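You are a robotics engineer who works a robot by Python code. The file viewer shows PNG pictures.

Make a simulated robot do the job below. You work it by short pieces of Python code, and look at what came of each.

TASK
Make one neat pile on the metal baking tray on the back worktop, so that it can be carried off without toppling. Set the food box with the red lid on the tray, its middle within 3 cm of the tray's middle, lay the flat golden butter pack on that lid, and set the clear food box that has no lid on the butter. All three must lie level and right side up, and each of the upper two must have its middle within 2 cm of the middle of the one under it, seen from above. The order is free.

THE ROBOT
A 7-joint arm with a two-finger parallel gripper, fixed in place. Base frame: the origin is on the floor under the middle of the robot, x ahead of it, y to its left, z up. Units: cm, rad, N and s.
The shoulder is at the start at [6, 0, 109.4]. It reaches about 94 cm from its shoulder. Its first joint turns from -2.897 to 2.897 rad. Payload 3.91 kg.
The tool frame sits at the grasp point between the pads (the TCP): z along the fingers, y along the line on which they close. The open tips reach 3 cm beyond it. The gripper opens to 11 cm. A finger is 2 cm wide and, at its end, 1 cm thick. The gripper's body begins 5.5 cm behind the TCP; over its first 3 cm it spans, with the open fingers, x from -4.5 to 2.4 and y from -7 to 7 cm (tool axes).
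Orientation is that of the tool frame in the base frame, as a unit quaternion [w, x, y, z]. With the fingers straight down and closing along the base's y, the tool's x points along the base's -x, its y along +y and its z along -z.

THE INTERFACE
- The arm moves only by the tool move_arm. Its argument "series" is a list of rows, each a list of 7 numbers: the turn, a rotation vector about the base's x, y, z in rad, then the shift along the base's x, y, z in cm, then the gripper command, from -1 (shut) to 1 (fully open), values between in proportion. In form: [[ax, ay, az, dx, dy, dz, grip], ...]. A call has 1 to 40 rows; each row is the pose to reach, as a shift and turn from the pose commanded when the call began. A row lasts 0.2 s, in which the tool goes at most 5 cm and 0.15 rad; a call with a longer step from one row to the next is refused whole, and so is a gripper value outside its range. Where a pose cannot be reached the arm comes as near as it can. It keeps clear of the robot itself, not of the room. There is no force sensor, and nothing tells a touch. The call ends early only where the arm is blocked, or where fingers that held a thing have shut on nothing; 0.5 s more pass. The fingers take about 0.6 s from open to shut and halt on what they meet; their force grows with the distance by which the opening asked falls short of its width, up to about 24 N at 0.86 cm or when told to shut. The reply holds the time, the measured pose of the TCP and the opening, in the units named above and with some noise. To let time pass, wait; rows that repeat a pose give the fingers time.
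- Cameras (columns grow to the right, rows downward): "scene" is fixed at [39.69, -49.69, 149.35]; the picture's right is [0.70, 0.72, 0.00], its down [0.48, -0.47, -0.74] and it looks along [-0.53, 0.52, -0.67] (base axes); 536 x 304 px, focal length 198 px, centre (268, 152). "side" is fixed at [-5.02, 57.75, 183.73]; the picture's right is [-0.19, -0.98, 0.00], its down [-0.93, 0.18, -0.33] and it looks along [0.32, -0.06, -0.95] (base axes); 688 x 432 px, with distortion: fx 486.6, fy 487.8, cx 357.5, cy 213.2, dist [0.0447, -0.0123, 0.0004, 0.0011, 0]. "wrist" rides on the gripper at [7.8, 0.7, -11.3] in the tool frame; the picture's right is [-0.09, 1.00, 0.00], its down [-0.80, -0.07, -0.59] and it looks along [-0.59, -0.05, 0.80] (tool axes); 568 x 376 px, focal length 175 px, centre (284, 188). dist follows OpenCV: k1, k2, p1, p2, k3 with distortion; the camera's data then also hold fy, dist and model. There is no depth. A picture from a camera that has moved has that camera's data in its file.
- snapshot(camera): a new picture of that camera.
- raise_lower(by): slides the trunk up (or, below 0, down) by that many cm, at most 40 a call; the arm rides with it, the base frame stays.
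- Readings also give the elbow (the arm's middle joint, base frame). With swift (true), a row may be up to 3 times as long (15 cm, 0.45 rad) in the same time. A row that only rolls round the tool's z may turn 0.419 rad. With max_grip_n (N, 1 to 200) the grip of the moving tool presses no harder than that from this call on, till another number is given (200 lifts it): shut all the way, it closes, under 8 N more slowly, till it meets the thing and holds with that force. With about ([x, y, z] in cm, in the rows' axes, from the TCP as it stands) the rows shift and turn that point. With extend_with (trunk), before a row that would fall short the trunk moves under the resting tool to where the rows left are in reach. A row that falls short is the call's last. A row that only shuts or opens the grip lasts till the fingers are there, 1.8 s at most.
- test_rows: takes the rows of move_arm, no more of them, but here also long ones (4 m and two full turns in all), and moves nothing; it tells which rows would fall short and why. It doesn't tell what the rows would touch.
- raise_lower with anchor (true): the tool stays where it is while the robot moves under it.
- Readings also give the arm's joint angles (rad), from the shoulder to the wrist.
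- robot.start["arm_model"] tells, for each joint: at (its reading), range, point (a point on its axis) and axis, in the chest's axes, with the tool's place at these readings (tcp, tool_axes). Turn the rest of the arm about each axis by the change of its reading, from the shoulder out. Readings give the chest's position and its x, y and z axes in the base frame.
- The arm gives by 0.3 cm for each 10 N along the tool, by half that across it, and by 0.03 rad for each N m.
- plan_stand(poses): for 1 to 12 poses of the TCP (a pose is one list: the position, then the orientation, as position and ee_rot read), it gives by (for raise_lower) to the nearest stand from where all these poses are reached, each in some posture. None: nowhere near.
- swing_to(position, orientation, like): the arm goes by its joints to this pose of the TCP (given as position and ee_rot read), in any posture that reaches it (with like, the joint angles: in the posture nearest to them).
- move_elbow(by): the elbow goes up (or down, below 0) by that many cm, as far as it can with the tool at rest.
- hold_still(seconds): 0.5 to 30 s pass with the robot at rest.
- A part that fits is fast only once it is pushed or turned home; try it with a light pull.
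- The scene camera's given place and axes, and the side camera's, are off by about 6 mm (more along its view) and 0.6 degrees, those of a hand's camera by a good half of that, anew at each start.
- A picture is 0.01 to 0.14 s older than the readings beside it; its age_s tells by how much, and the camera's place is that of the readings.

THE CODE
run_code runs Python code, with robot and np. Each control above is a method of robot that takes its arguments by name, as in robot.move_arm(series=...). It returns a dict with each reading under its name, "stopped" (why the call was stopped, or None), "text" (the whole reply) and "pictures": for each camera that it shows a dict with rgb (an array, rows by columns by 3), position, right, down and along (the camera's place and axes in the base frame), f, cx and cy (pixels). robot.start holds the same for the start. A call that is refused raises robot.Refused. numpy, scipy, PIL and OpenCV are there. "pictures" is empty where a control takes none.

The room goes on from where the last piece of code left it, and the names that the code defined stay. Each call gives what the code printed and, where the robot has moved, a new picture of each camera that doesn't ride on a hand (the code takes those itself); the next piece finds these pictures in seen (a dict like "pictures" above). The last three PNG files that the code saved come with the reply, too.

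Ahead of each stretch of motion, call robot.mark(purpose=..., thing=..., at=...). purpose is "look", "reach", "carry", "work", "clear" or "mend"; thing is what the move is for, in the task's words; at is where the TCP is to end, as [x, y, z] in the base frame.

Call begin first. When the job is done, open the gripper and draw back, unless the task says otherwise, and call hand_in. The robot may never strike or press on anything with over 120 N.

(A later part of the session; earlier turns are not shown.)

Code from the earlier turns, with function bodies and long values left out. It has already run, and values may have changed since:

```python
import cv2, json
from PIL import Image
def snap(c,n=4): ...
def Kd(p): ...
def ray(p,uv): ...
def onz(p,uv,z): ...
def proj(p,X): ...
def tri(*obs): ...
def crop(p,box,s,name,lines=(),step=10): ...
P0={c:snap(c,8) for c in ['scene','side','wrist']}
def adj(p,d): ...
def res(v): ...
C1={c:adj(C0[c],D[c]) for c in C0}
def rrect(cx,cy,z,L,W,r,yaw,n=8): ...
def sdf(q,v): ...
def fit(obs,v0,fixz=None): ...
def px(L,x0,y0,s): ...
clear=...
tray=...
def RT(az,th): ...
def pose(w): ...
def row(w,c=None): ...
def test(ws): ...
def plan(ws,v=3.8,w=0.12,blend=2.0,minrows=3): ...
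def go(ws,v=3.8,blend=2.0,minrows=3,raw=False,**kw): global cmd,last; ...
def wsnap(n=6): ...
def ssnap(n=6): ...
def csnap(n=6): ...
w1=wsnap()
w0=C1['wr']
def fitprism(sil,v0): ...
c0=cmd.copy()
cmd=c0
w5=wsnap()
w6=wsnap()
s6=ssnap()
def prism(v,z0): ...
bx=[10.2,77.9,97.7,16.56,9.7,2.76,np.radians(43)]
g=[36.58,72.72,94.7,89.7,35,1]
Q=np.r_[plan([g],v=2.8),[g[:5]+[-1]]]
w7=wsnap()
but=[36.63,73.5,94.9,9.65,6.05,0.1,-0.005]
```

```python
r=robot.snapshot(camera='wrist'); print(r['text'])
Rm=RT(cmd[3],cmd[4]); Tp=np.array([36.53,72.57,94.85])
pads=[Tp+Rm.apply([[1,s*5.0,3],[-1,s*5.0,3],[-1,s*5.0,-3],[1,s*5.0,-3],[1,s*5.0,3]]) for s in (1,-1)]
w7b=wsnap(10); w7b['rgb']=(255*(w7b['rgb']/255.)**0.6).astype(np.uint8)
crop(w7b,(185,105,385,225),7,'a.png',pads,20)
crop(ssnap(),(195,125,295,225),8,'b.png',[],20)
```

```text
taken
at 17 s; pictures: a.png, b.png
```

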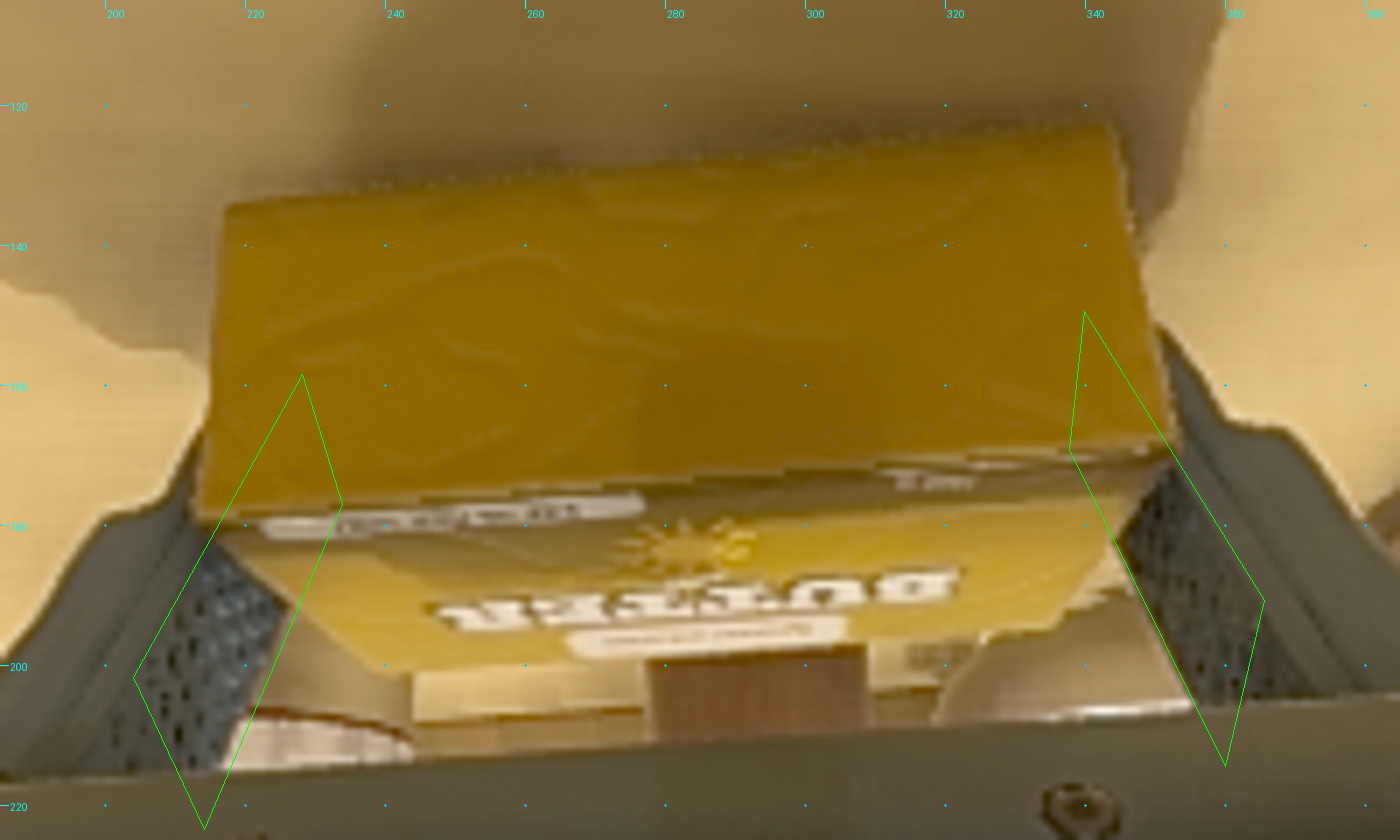

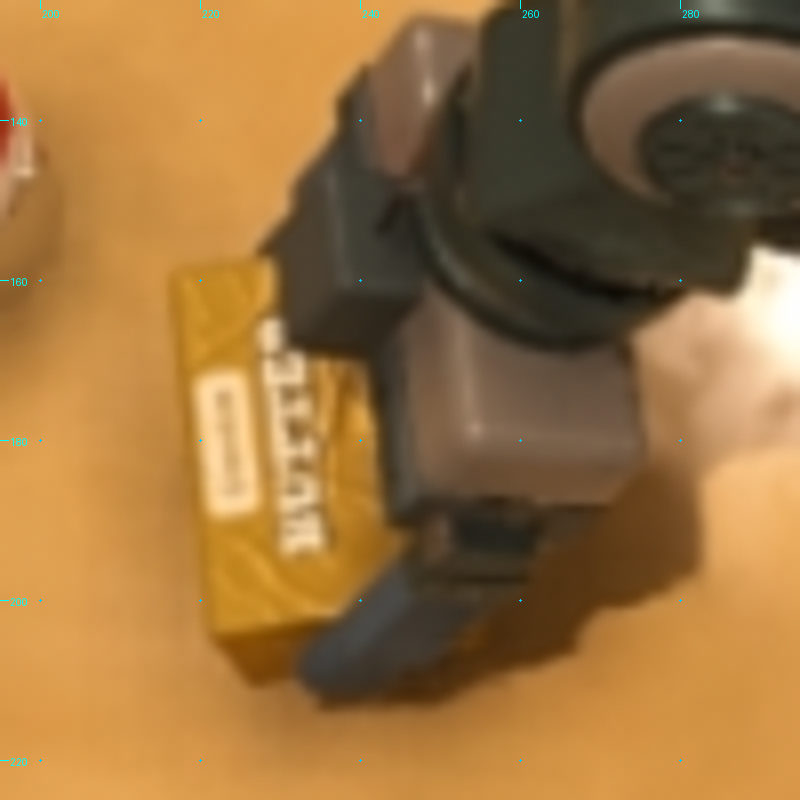

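```python
robot.mark(purpose='carry',thing='flat golden butter pack',at=[10.9,77.1,101.6])
go([[36.2,72.4,101,90,35,-1],[28,73.2,106,104,35,-1],[12.2,76.8,106,131,35,-1],[10.92,77.15,103.6,133,35,-1]],v=3.4)
w8=wsnap(); s8=ssnap(); c8=csnap()
bx[2]=98.0
b8=[10.2,77.85,103.65,9.8,6.05,0.1,np.radians(43)]
crop(w8,(130,40,450,230),4,'a.png',prism(b8,99.85)+[rrect(*bx)],20)
crop(s8,(140,220,340,430),4,'c.png',[rrect(*b8),rrect(*bx)],20)
```

```text
13 rows; cmd [ 10.92  77.15 103.6  133.    35.    -1.  ]
None clock: 20.1
position: [10.86, 76.99, 103.53]
ee_rot: [-0.119, 0.874, -0.382, -0.277]
finger_gap: 10.01
joint angles: [-1.056, 1.218, 1.061, 0.778, -0.567, 1.007, -0.728]
elbow: [21.13, 33.25, 120.76]
joints allow a turn about the tool's z of: [4.014, -2.443]
trunk travel left (down, up): [-53.9, 7.1]
chest position: [-0.1, 0.08, 109.32]
chest axes: [[1.0, -0.0001, -0.0001], [0.0001, 1.0, -0.0006], [0.0001, 0.0006, 1.0]]
at 20 s; pictures: scene, side, a.png, c.png
```

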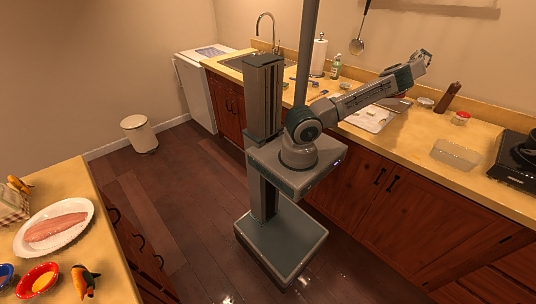

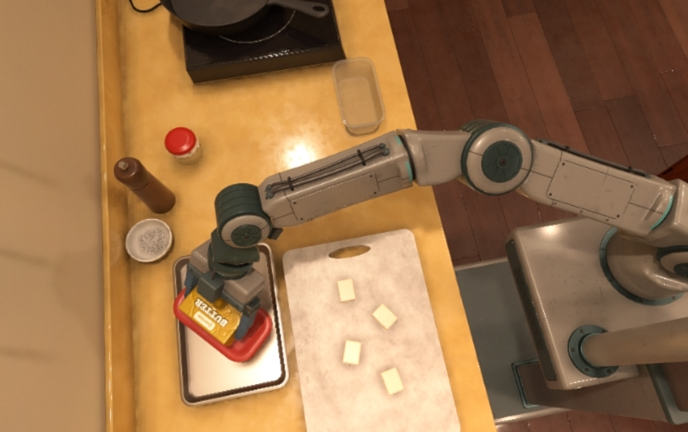

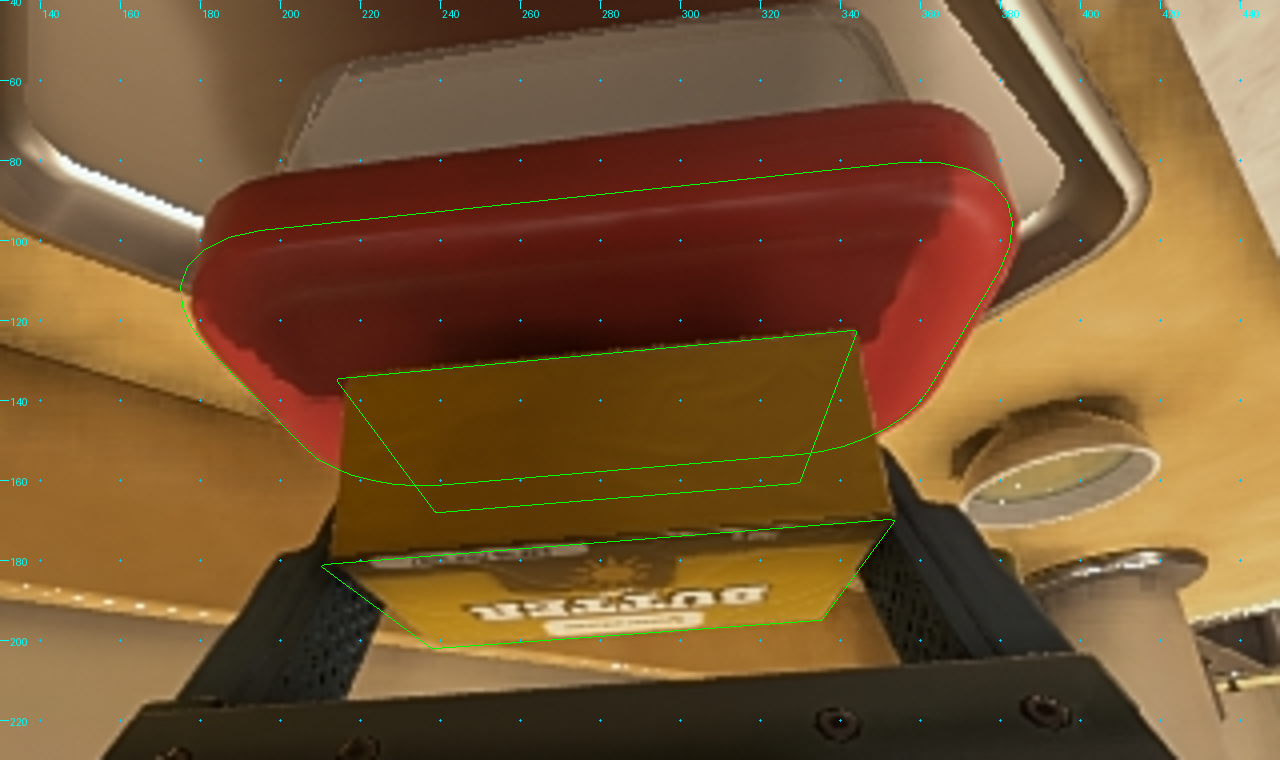

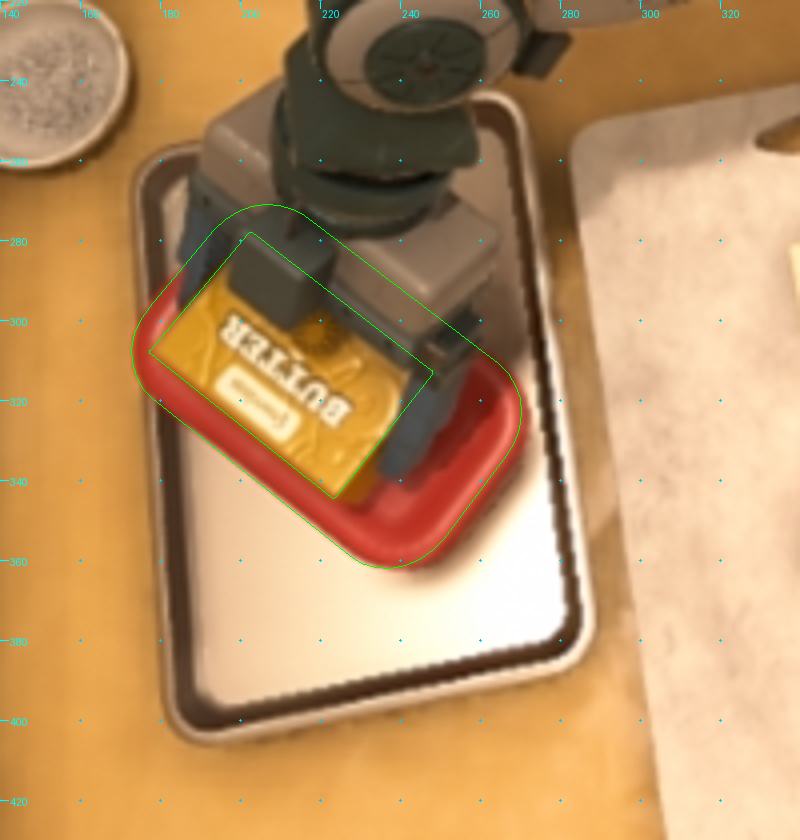

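```python
go([[10.85,77.05,101.5,133,35,-1]],v=1.5)
w9=wsnap()
crop(w9,(130,40,450,230),4,'a.png',[rrect(*bx)],20)
def shift(a,b,box):
    x0,y0,x1,y1=box
    A=cv2.cvtColor(a['rgb'],cv2.COLOR_RGB2GRAY).astype(np.float32)[y0:y1,x0:x1];B=cv2.cvtColor(b['rgb'],cv2.COLOR_RGB2GRAY).astype(np.float32)[y0:y1,x0:x1]
    return cv2.findTransformECC(A,B,np.eye(2,3,dtype=np.float32),cv2.MOTION_TRANSLATION)[1][:,2]
print(shift(w7,w8,(245,183,325,198)),shift(w8,w9,(245,183,325,198)))
```

```text
4 rows; cmd [ 10.85  77.05 101.5  133.    35.    -1.  ]
None clock: 21.3
position: [10.77, 76.96, 101.67]
ee_rot: [-0.12, 0.873, -0.382, -0.276]
finger_gap: 10.01
joint angles: [-1.042, 1.246, 1.086, 0.808, -0.614, 0.976, -0.714]
elbow: [21.43, 33.23, 119.98]
joints allow a turn about the tool's z of: [4.189, -2.443]
trunk travel left (down, up): [-53.9, 7.1]
chest position: [-0.08, 0.0, 109.54]
chest axes: [[1.0, 0.0, -0.0001], [0.0, 1.0, -0.0003], [0.0001, 0.0003, 1.0]]
[0.02 0.02] [ 0.   -0.01]
at 21 s; pictures: scene, side, a.png
```

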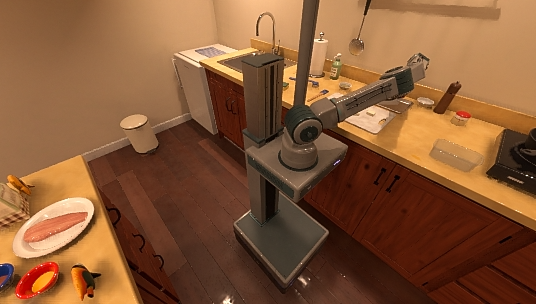

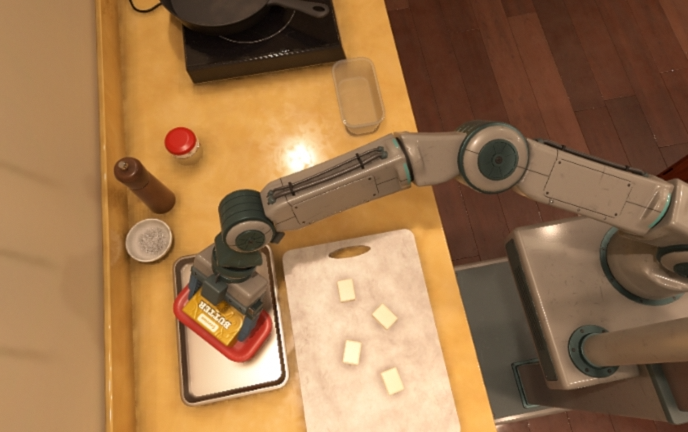

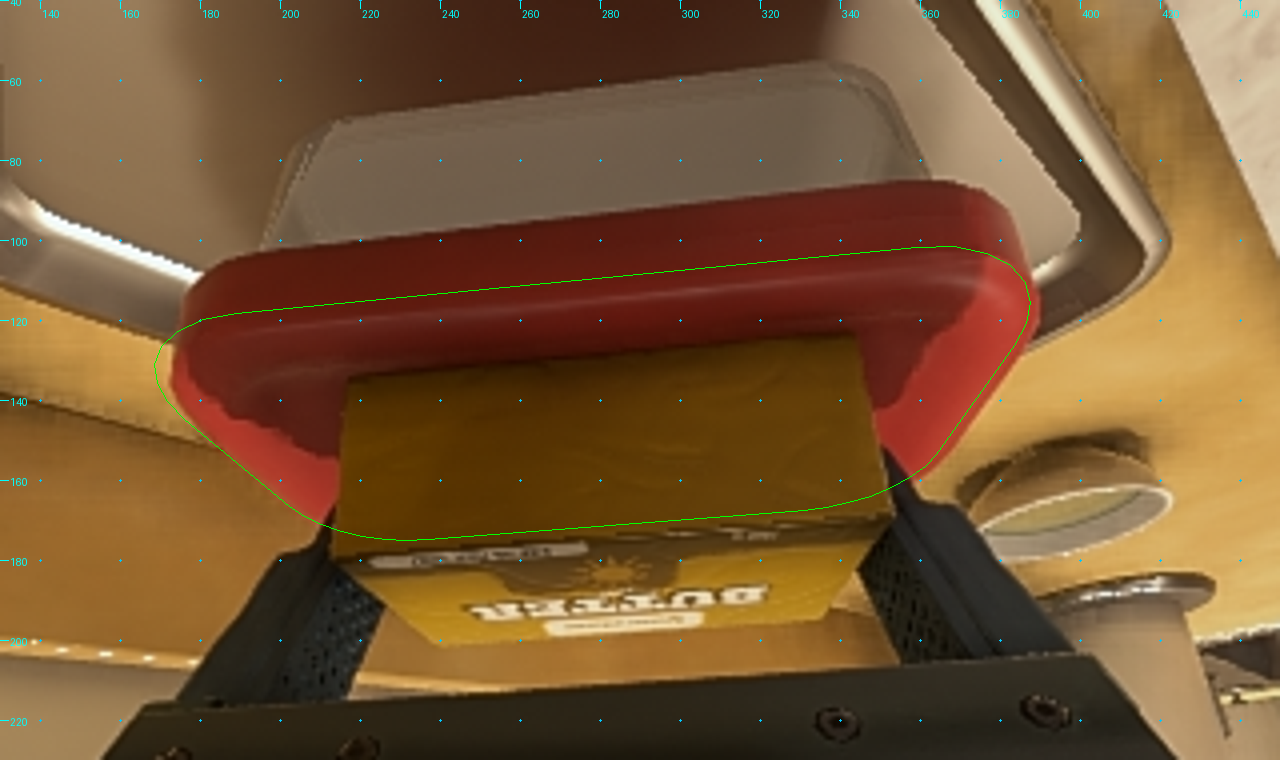

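```python
cobs=[(C1['sd'],1,px([(191,155),(215,100),(280,82),(380,71),(425,88),(448,135),(480,270),(512,410),(495,458),(450,477),(330,497),(275,480),(250,440),(220,300)],300,45,6)),
 (w0,1,px([(160,530),(185,487),(245,463),(380,451),(430,465),(451,510),(420,660),(385,810),(152,680),(146,830),(160,880),(200,898)],300,0,5)),
 (w1,0.6,px([(307,965),(335,1015),(365,1065),(400,1078),(500,1080),(580,1073),(594,1020),(597,960)],200,20,6))]
clear=fit(cobs,clear[0]); print(clear,np.degrees(clear[0][6]))
cx_,cy_,cz_=clear[0][:3]; caz=np.degrees(clear[0][6])
robot.mark(purpose='clear',thing='flat golden butter pack',at=[12.6,75.2,107.5])
c0=cmd.copy(); cmd[5]=1
Q=np.r_[[cmd.copy()],plan([[12.6,75.2,107.5,133,35,1]])]
cmd=c0
go(Q,raw=True)
w10=wsnap()
robot.mark(purpose='reach',thing='clear food box that has no lid',at=[float(cx_),float(cy_),96.8])
Q=plan([[30,60,108,70,35,1],[cx_-5.2,cy_,104.2,caz,35,1]],w=0.14,blend=4)
go(Q,raw=True)
w11=wsnap(); s11=ssnap(); c11=csnap()
b8=[10.1,77.8,101.7,9.8,6.05,0.1,np.radians(43)]
crop(w11,(130,0,450,230),4,'a.png',[rrect(*clear[0])],20)
crop(w10,(130,0,450,230),4,'b.png',prism(b8,97.9)+[rrect(*bx)],20)
crop(s11,(140,220,340,430),4,'c.png',[rrect(*b8),rrect(*bx)],20)
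```

```text
(array([49.96, 45.96, 97.26, 16.19,  9.06,  2.58,  0.02]), np.float64(0.18229957682211798)) 1.1228287701715607
5 rows; cmd [ 12.6  75.2 107.5 133.   35.    1. ]
None clock: 23.1
position: [12.46, 75.12, 107.67]
ee_rot: [-0.12, 0.874, -0.382, -0.275]
finger_gap: 11.0
joint angles: [-0.99, 1.15, 1.107, 0.843, -0.572, 1.045, -0.705]
elbow: [22.39, 31.5, 123.42]
joints allow a turn about the tool's z of: [4.014, -2.443]
trunk travel left (down, up): [-53.9, 7.1]
chest position: [-0.1, 0.0, 109.53]
chest axes: [[1.0, 0.0, 0.0001], [0.0, 1.0, -0.0004], [-0.0001, 0.0004, 1.0]]
19 rows; cmd [ 44.76  45.96 104.2    1.12  35.     1.  ]
None clock: 27.9
position: [44.79, 46.11, 104.33]
ee_rot: [0.3, -0.009, 0.954, 0.005]
finger_gap: 11.0
joint angles: [-1.101, 0.555, -0.086, 1.681, -0.756, 0.705, 1.555]
elbow: [16.92, 20.96, 139.76]
joints allow a turn about the tool's z of: [2.793, -4.712]
trunk travel left (down, up): [-53.9, 7.1]
chest position: [-0.09, 0.0, 109.5]
chest axes: [[1.0, 0.0, 0.0], [0.0, 1.0, -0.0003], [0.0, 0.0003, 1.0]]
at 28 s; pictures: scene, side, a.png, b.png, c.png
```

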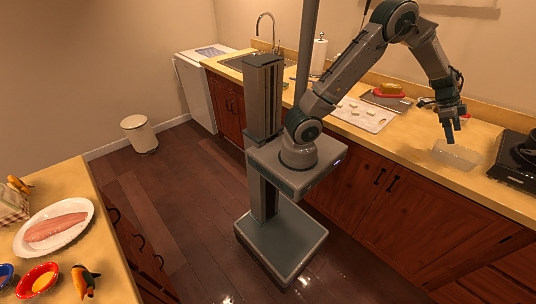

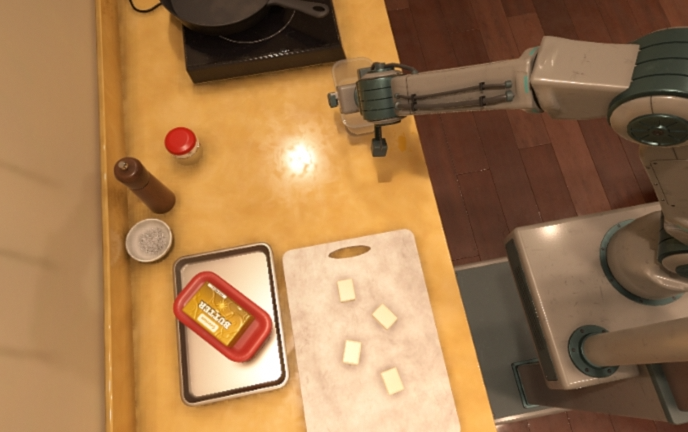

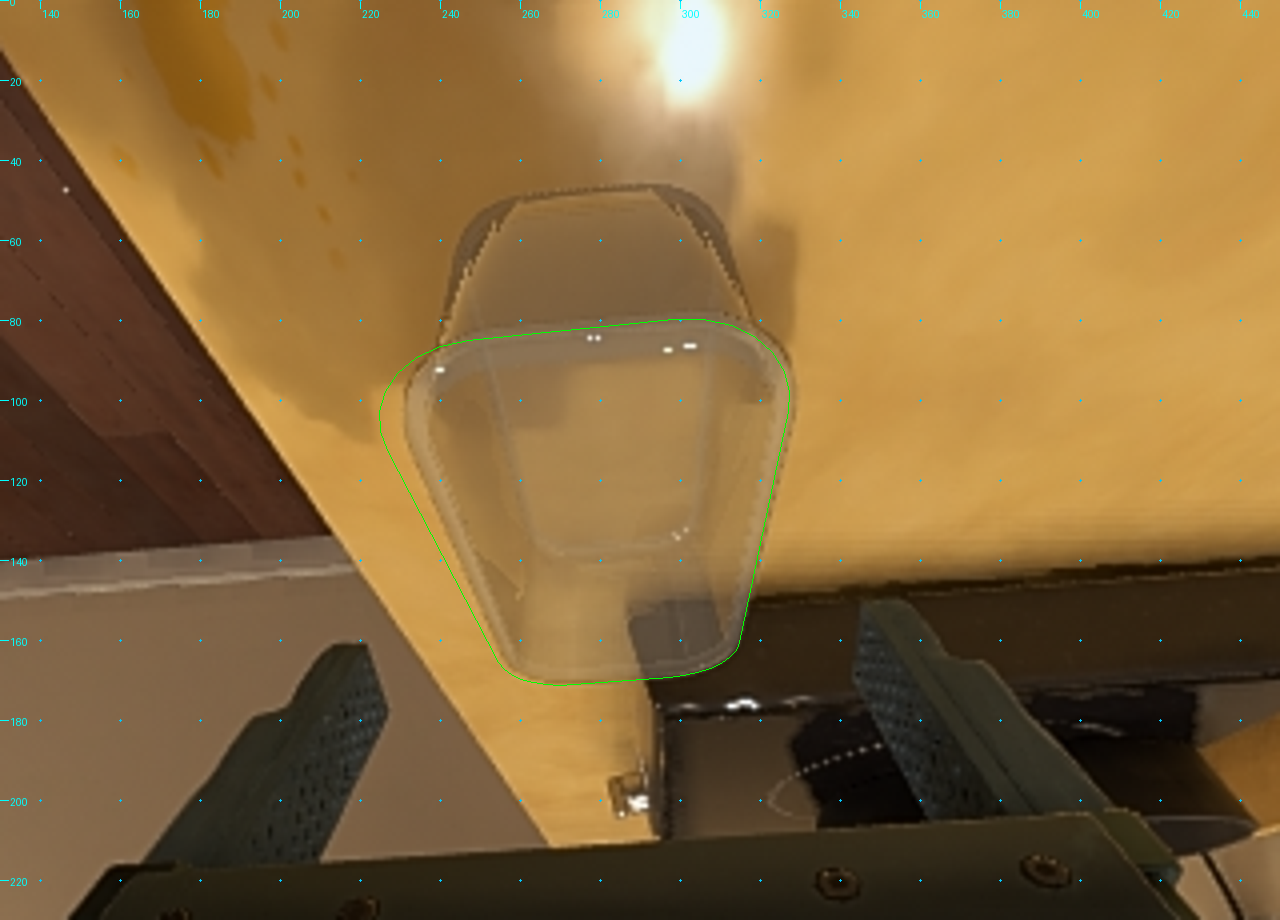

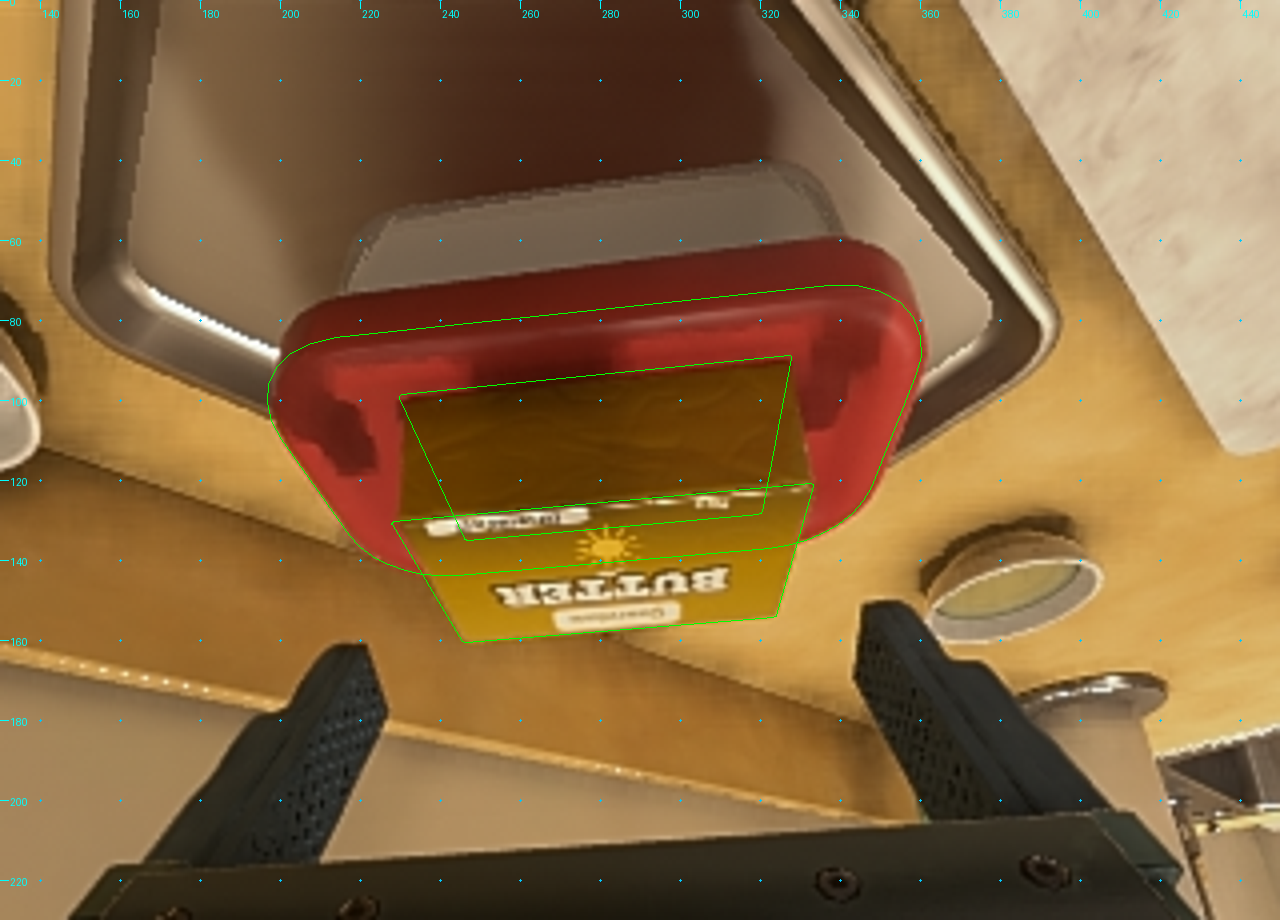

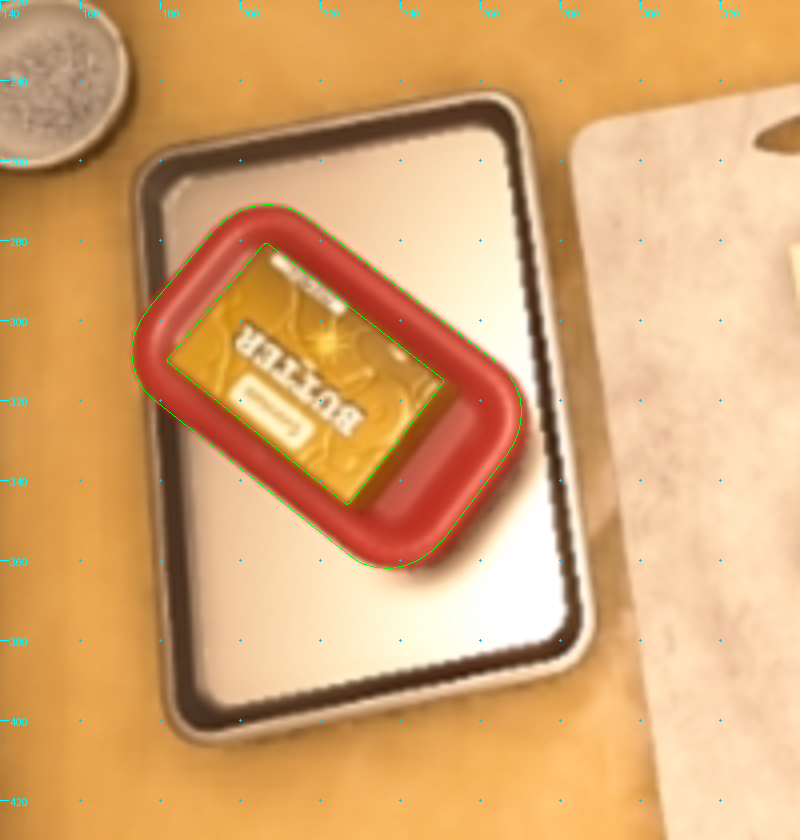

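```python
sil2=cobs[:2]+[(w11,2,px([(440,345),(412,370),(403,410),(420,475),(460,575),(503,668),(530,685),(600,683),(690,675),(735,655),(768,520),(797,395),(785,350),(750,323),(690,313),(580,324),(490,334)],130,0,4))]
cp,e=fitprism(sil2,list(clear[0])+[96.8]); print(cp,np.degrees(cp[6]),e)
lo=cp[:7].copy(); lo[2]=cp[7]
print(onz(w11,(276,47.3),91.1),onz(w11,(284,139),91.1))
crop(w11,(200,20,360,210),6,'a.png',[rrect(*cp[:7]),rrect(*lo)],20)
```

```text
[50.12 46.07 97.32 15.66  8.83  2.17 -0.   96.6 ] -0.1665738670263481 0.17737130437354687
[43.35 46.18 91.1 ] [58.33 46.2  91.1 ]
at 28 s; pictures: a.png
```

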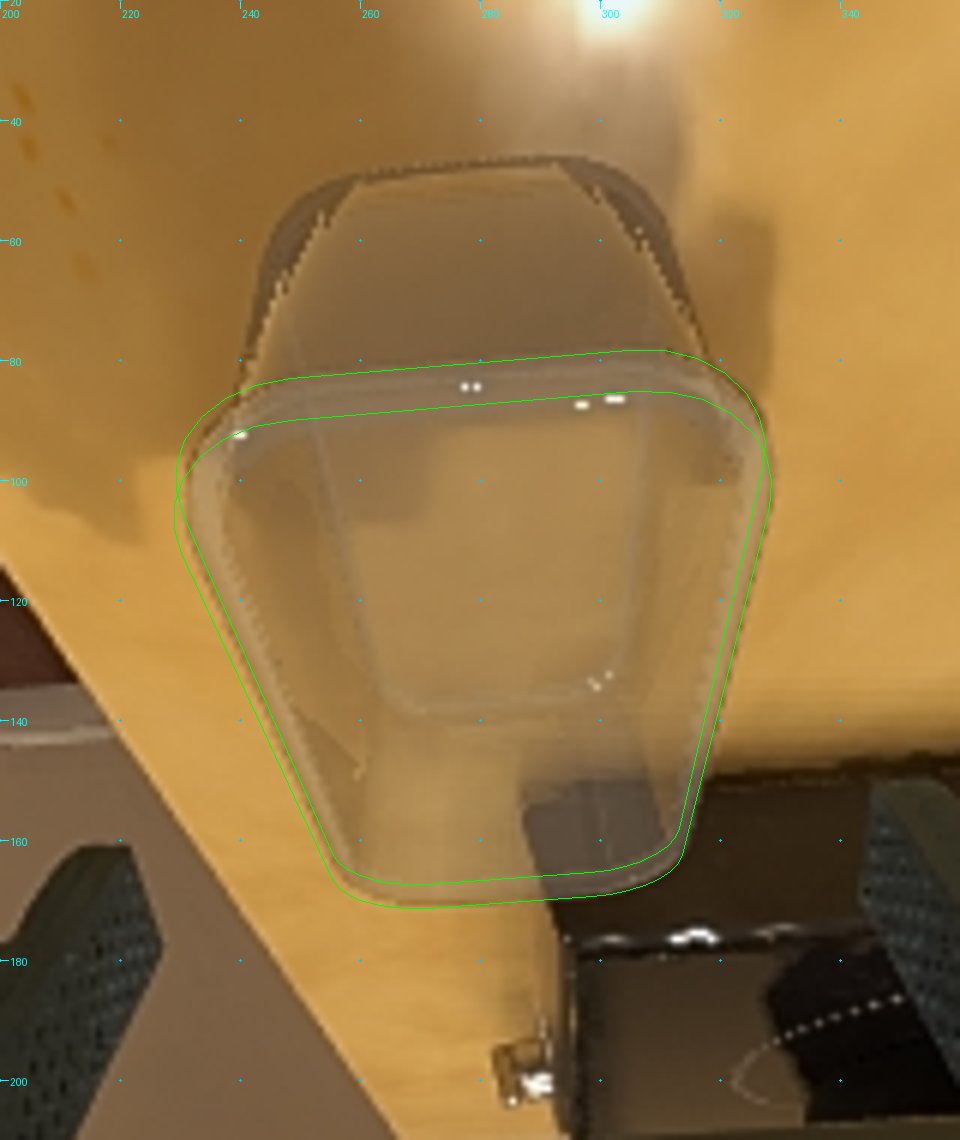

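```python
robot.mark(purpose='reach',thing='clear food box that has no lid',at=[50.15,46.05,96.8])
g=[50.15,46.05,96.8,-0.3,35,1]
Q=np.r_[plan([g],v=2.8),[g[:5]+[-1]]]
go(Q,raw=True,max_grip_n=10)
w12=wsnap()
crop(w12,(100,0,468,240),3,'a.png',[rrect(*cp[:7])],20)
```

```text
7 rows; cmd [50.15 46.05 96.8  -0.3  35.   -1.  ]
None clock: 30.7
position: [50.15, 46.32, 96.87]
ee_rot: [0.299, 0.003, 0.954, -0.001]
finger_gap: 9.01
joint angles: [-1.047, 0.747, -0.129, 1.585, -0.78, 0.593, 1.585]
elbow: [20.52, 24.68, 134.75]
joints allow a turn about the tool's z of: [2.793, -4.887]
trunk travel left (down, up): [-53.9, 7.1]
chest position: [-0.09, -0.01, 109.51]
chest axes: [[1.0, 0.0, 0.0], [0.0, 1.0, -0.0002], [0.0, 0.0002, 1.0]]
at 31 s; pictures: scene, side, a.png
```

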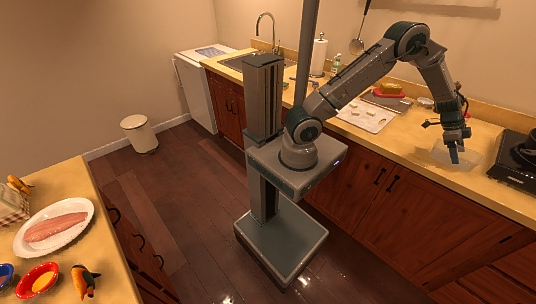

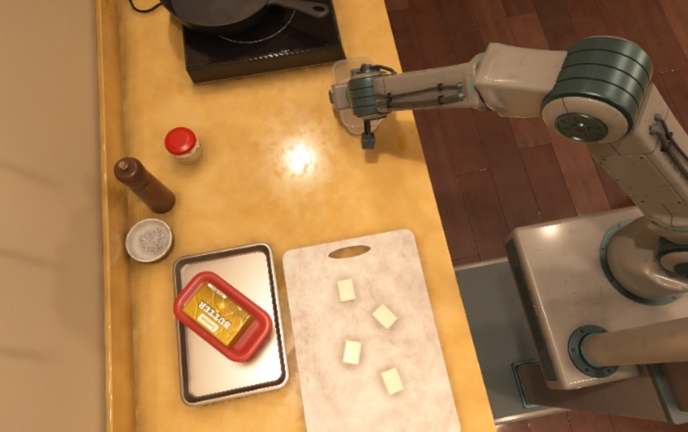

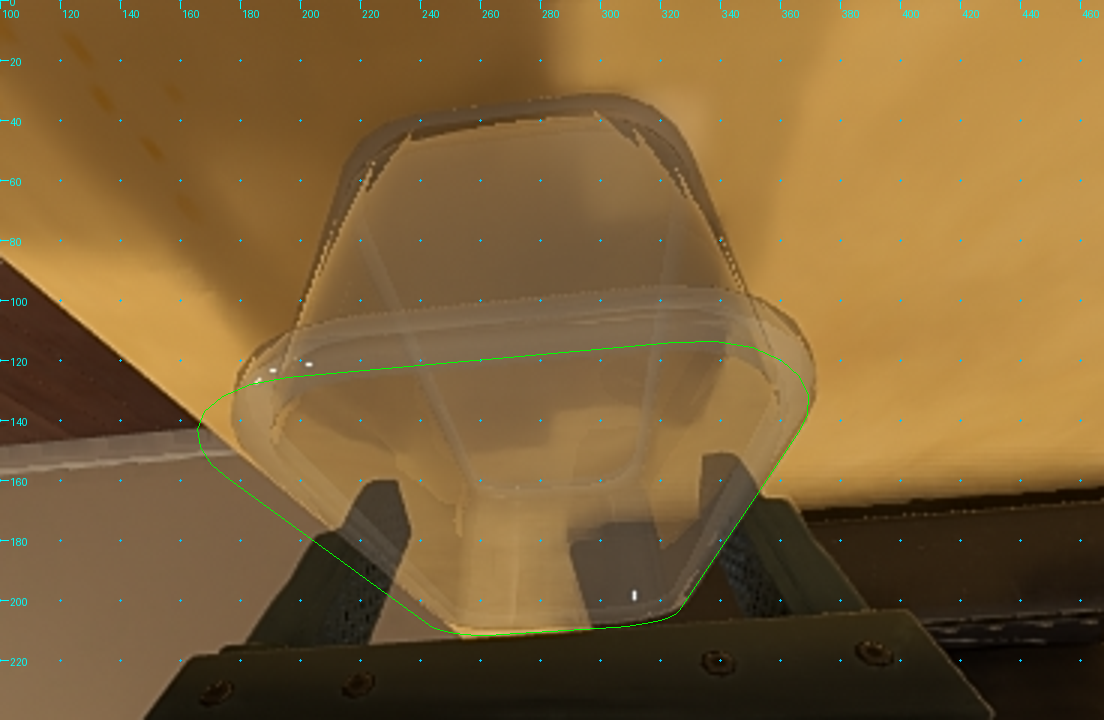

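```python
robot.mark(purpose='carry',thing='clear food box that has no lid',at=[10.1,77.8,107.4])
go([[49.7,46.4,103.5,0,35,-1],[30,62,112,22,35,-1],[11.3,76.7,112,42,35,-1],[10.1,77.9,109.4,43,35,-1]])
w13=wsnap(); s13=ssnap(); c13=csnap()
cb=[10.1,77.8,109.6,15.8,9.0,2.4,np.radians(43)]
crop(w13,(100,0,468,240),3,'a.png',prism(b8,97.9),20)
crop(s13,(140,220,340,430),4,'b.png',[rrect(*cb)],20)
crop(c13,(350,50,440,120),10,'c.png',[rrect(*cb),rrect(*b8)],20)
```

```text
19 rows; cmd [ 10.1  77.9 109.4  43.   35.   -1. ]
None clock: 35.0
position: [10.14, 77.99, 109.42]
ee_rot: [0.279, -0.347, 0.889, 0.109]
finger_gap: 9.01
joint angles: [-1.576, 1.061, 0.202, 0.581, -0.7, 1.173, 1.065]
elbow: [5.07, 34.87, 124.89]
joints allow a turn about the tool's z of: [2.094, -4.014]
trunk travel left (down, up): [-53.9, 7.1]
chest position: [-0.08, -0.02, 109.51]
chest axes: [[1.0, 0.0, -0.0002], [0.0, 1.0, -0.0002], [0.0002, 0.0002, 1.0]]
at 35 s; pictures: scene, side, a.png, b.png, c.png
```

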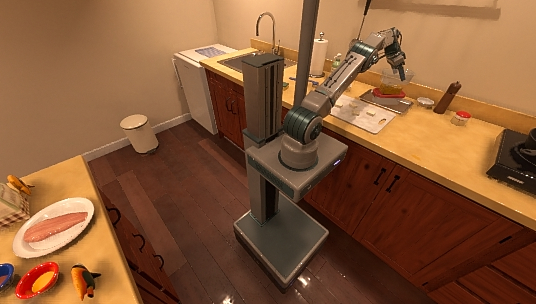

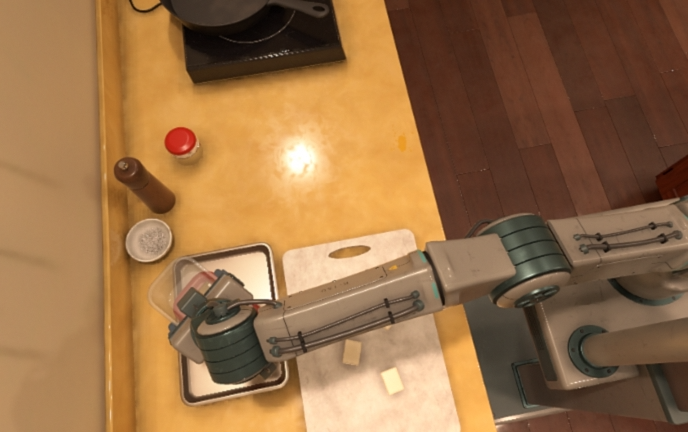

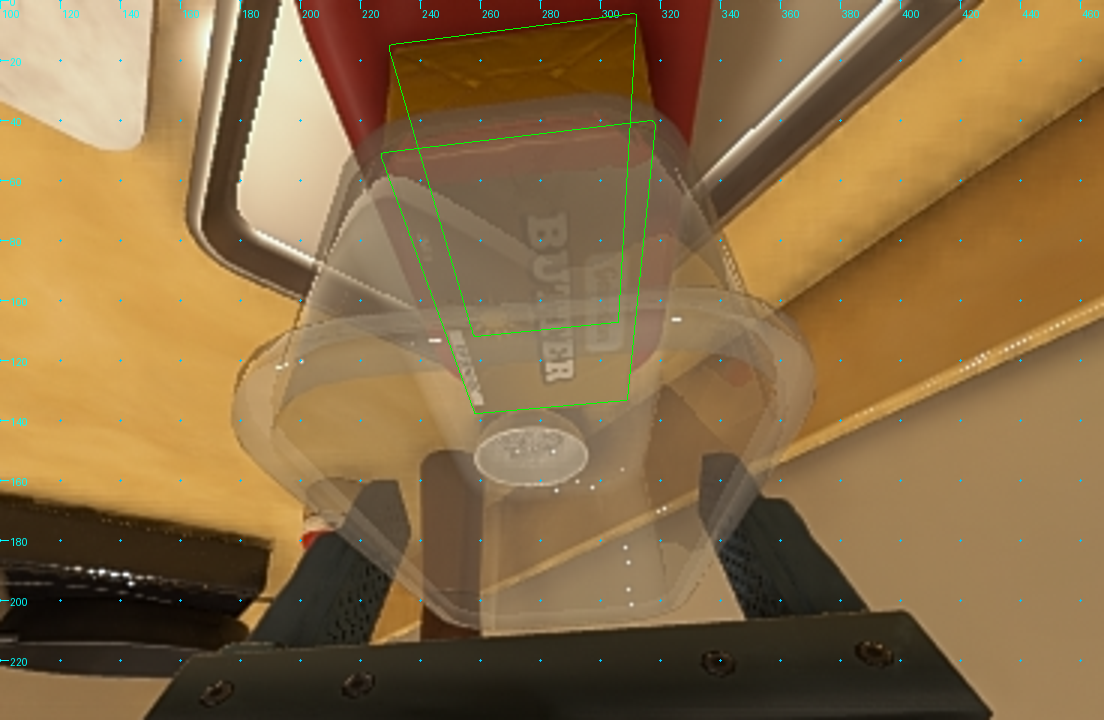

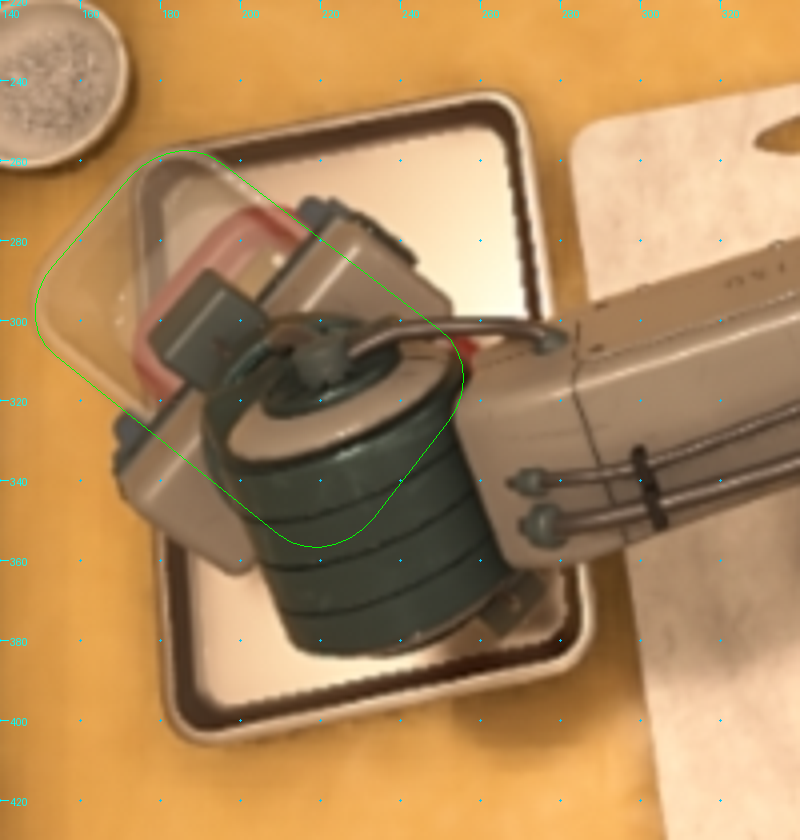

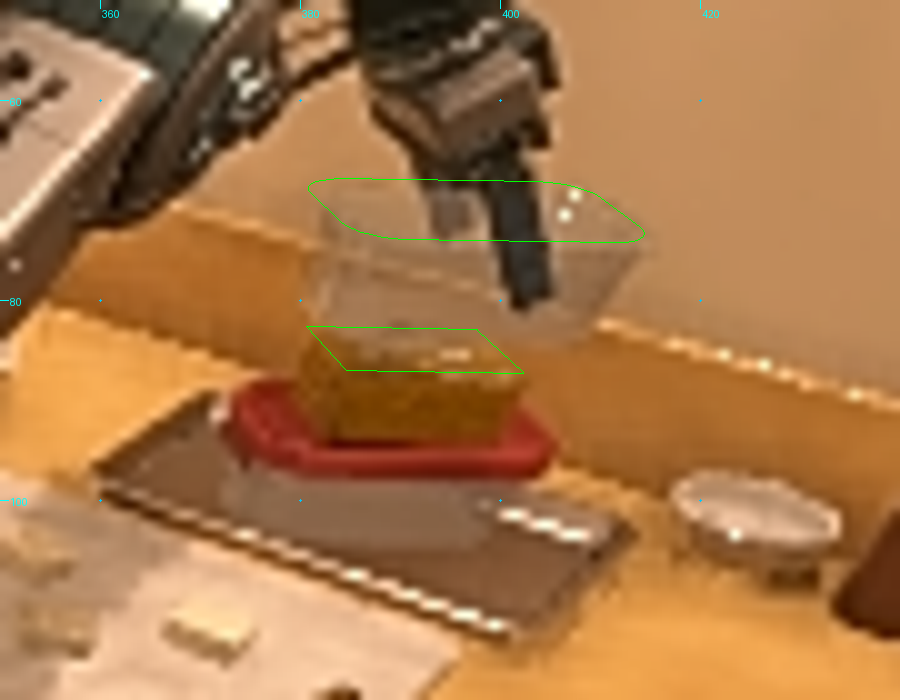

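```python
go([[10.05,77.75,107.3,43,35,-1]],v=1.5)
w14=wsnap(); c14=csnap()
crop(w14,(100,0,468,240),3,'a.png',prism(b8,97.9),20)
crop(c14,(350,50,440,120),10,'c.png',[],20)
```

```text
4 rows; cmd [ 10.05  77.75 107.3   43.    35.    -1.  ]
None clock: 36.2
position: [10.03, 77.81, 107.52]
ee_rot: [0.279, -0.347, 0.888, 0.11]
finger_gap: 9.01
joint angles: [-1.576, 1.054, 0.19, 0.651, -0.707, 1.121, 1.107]
elbow: [5.12, 35.03, 125.01]
joints allow a turn about the tool's z of: [1.92, -4.189]
trunk travel left (down, up): [-53.9, 7.1]
chest position: [-0.09, -0.03, 109.51]
chest axes: [[1.0, 0.0, 0.0], [0.0, 1.0, -0.0001], [0.0, 0.0001, 1.0]]
at 36 s; pictures: scene, side, a.png, c.png
```

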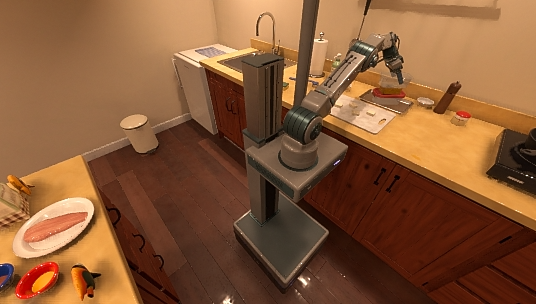

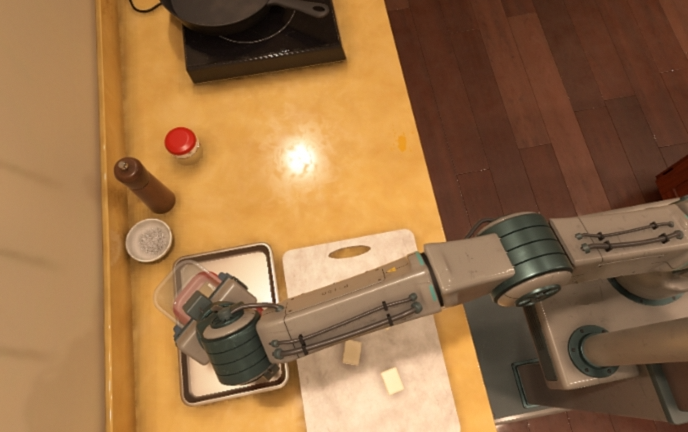

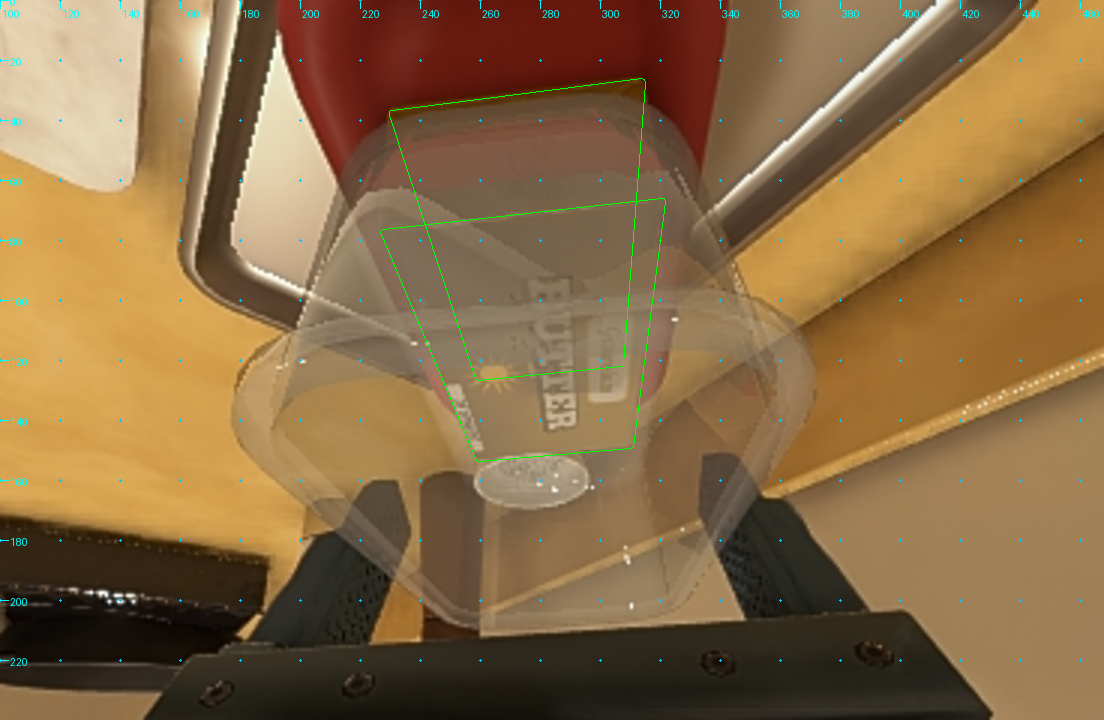

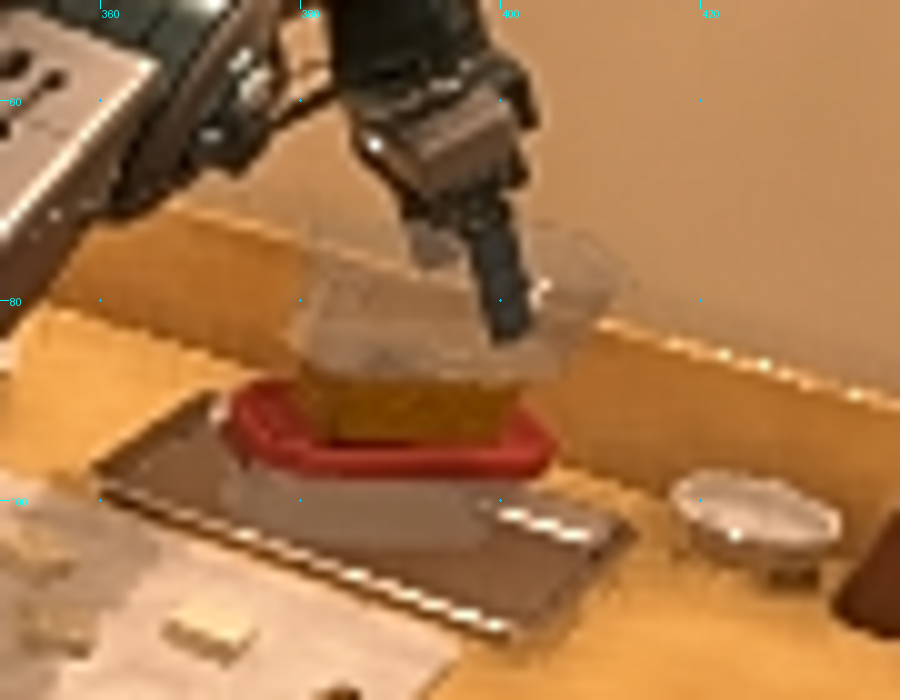

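```python
robot.mark(purpose='clear',thing='clear food box that has no lid',at=[24,56,118])
c0=cmd.copy(); cmd[5]=1
Q=np.r_[[cmd.copy()],plan([[7.4,75.3,116,43,35,1],[24,56,118,30,35,1]],blend=1.5)]
cmd=c0
print(Q[:7])
go(Q,raw=True)
s15=ssnap(); c15=csnap(); w15=wsnap()
cb=[10.1,77.8,107.7,15.8,9.0,2.4,np.radians(43)]
crop(s15,(140,220,340,430),5,'a.png',[rrect(*cb),rrect(*b8),rrect(*tray[0])],20)
crop(c15,(350,50,440,120),10,'b.png',[rrect(*cb)],20)
d=np.abs(s15['rgb'].astype(int)-P0['side']['rgb'].astype(int)).clip(0,85)*3
Image.fromarray(d.astype(np.uint8)).save('c.png')
```

```text
[[ 10.05  77.75 107.3   43.    35.     1.  ]
 [  9.7   77.43 108.43  43.    35.     1.  ]
 [  9.01  76.79 110.7   43.    35.     1.  ]
 [  8.03  75.81 114.05  42.97  35.     1.  ]
 [  8.55  74.02 116.04  42.12  35.     1.  ]
 [ 10.84  71.3  116.41  40.3   35.     1.  ]
 [ 13.24  68.51 116.7   38.43  35.     1.  ]]
13 rows; cmd [ 24.  56. 118.  30.  35.   1.]
None clock: 39.4
position: [24.16, 56.04, 117.89]
ee_rot: [0.291, -0.248, 0.921, 0.077]
finger_gap: 11.0
joint angles: [-1.295, 0.354, 0.159, 1.587, -0.686, 0.915, 1.255]
elbow: [9.83, 16.28, 143.61]
joints allow a turn about the tool's z of: [1.92, -4.538]
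trunk travel left (down, up): [-53.9, 7.1]
chest position: [0.06, 0.09, 109.44]
chest axes: [[1.0, 0.0, -0.0001], [0.0, 1.0, -0.0002], [0.0001, 0.0002, 1.0]]
at 39 s; pictures: scene, side, a.png, b.png, c.png
```

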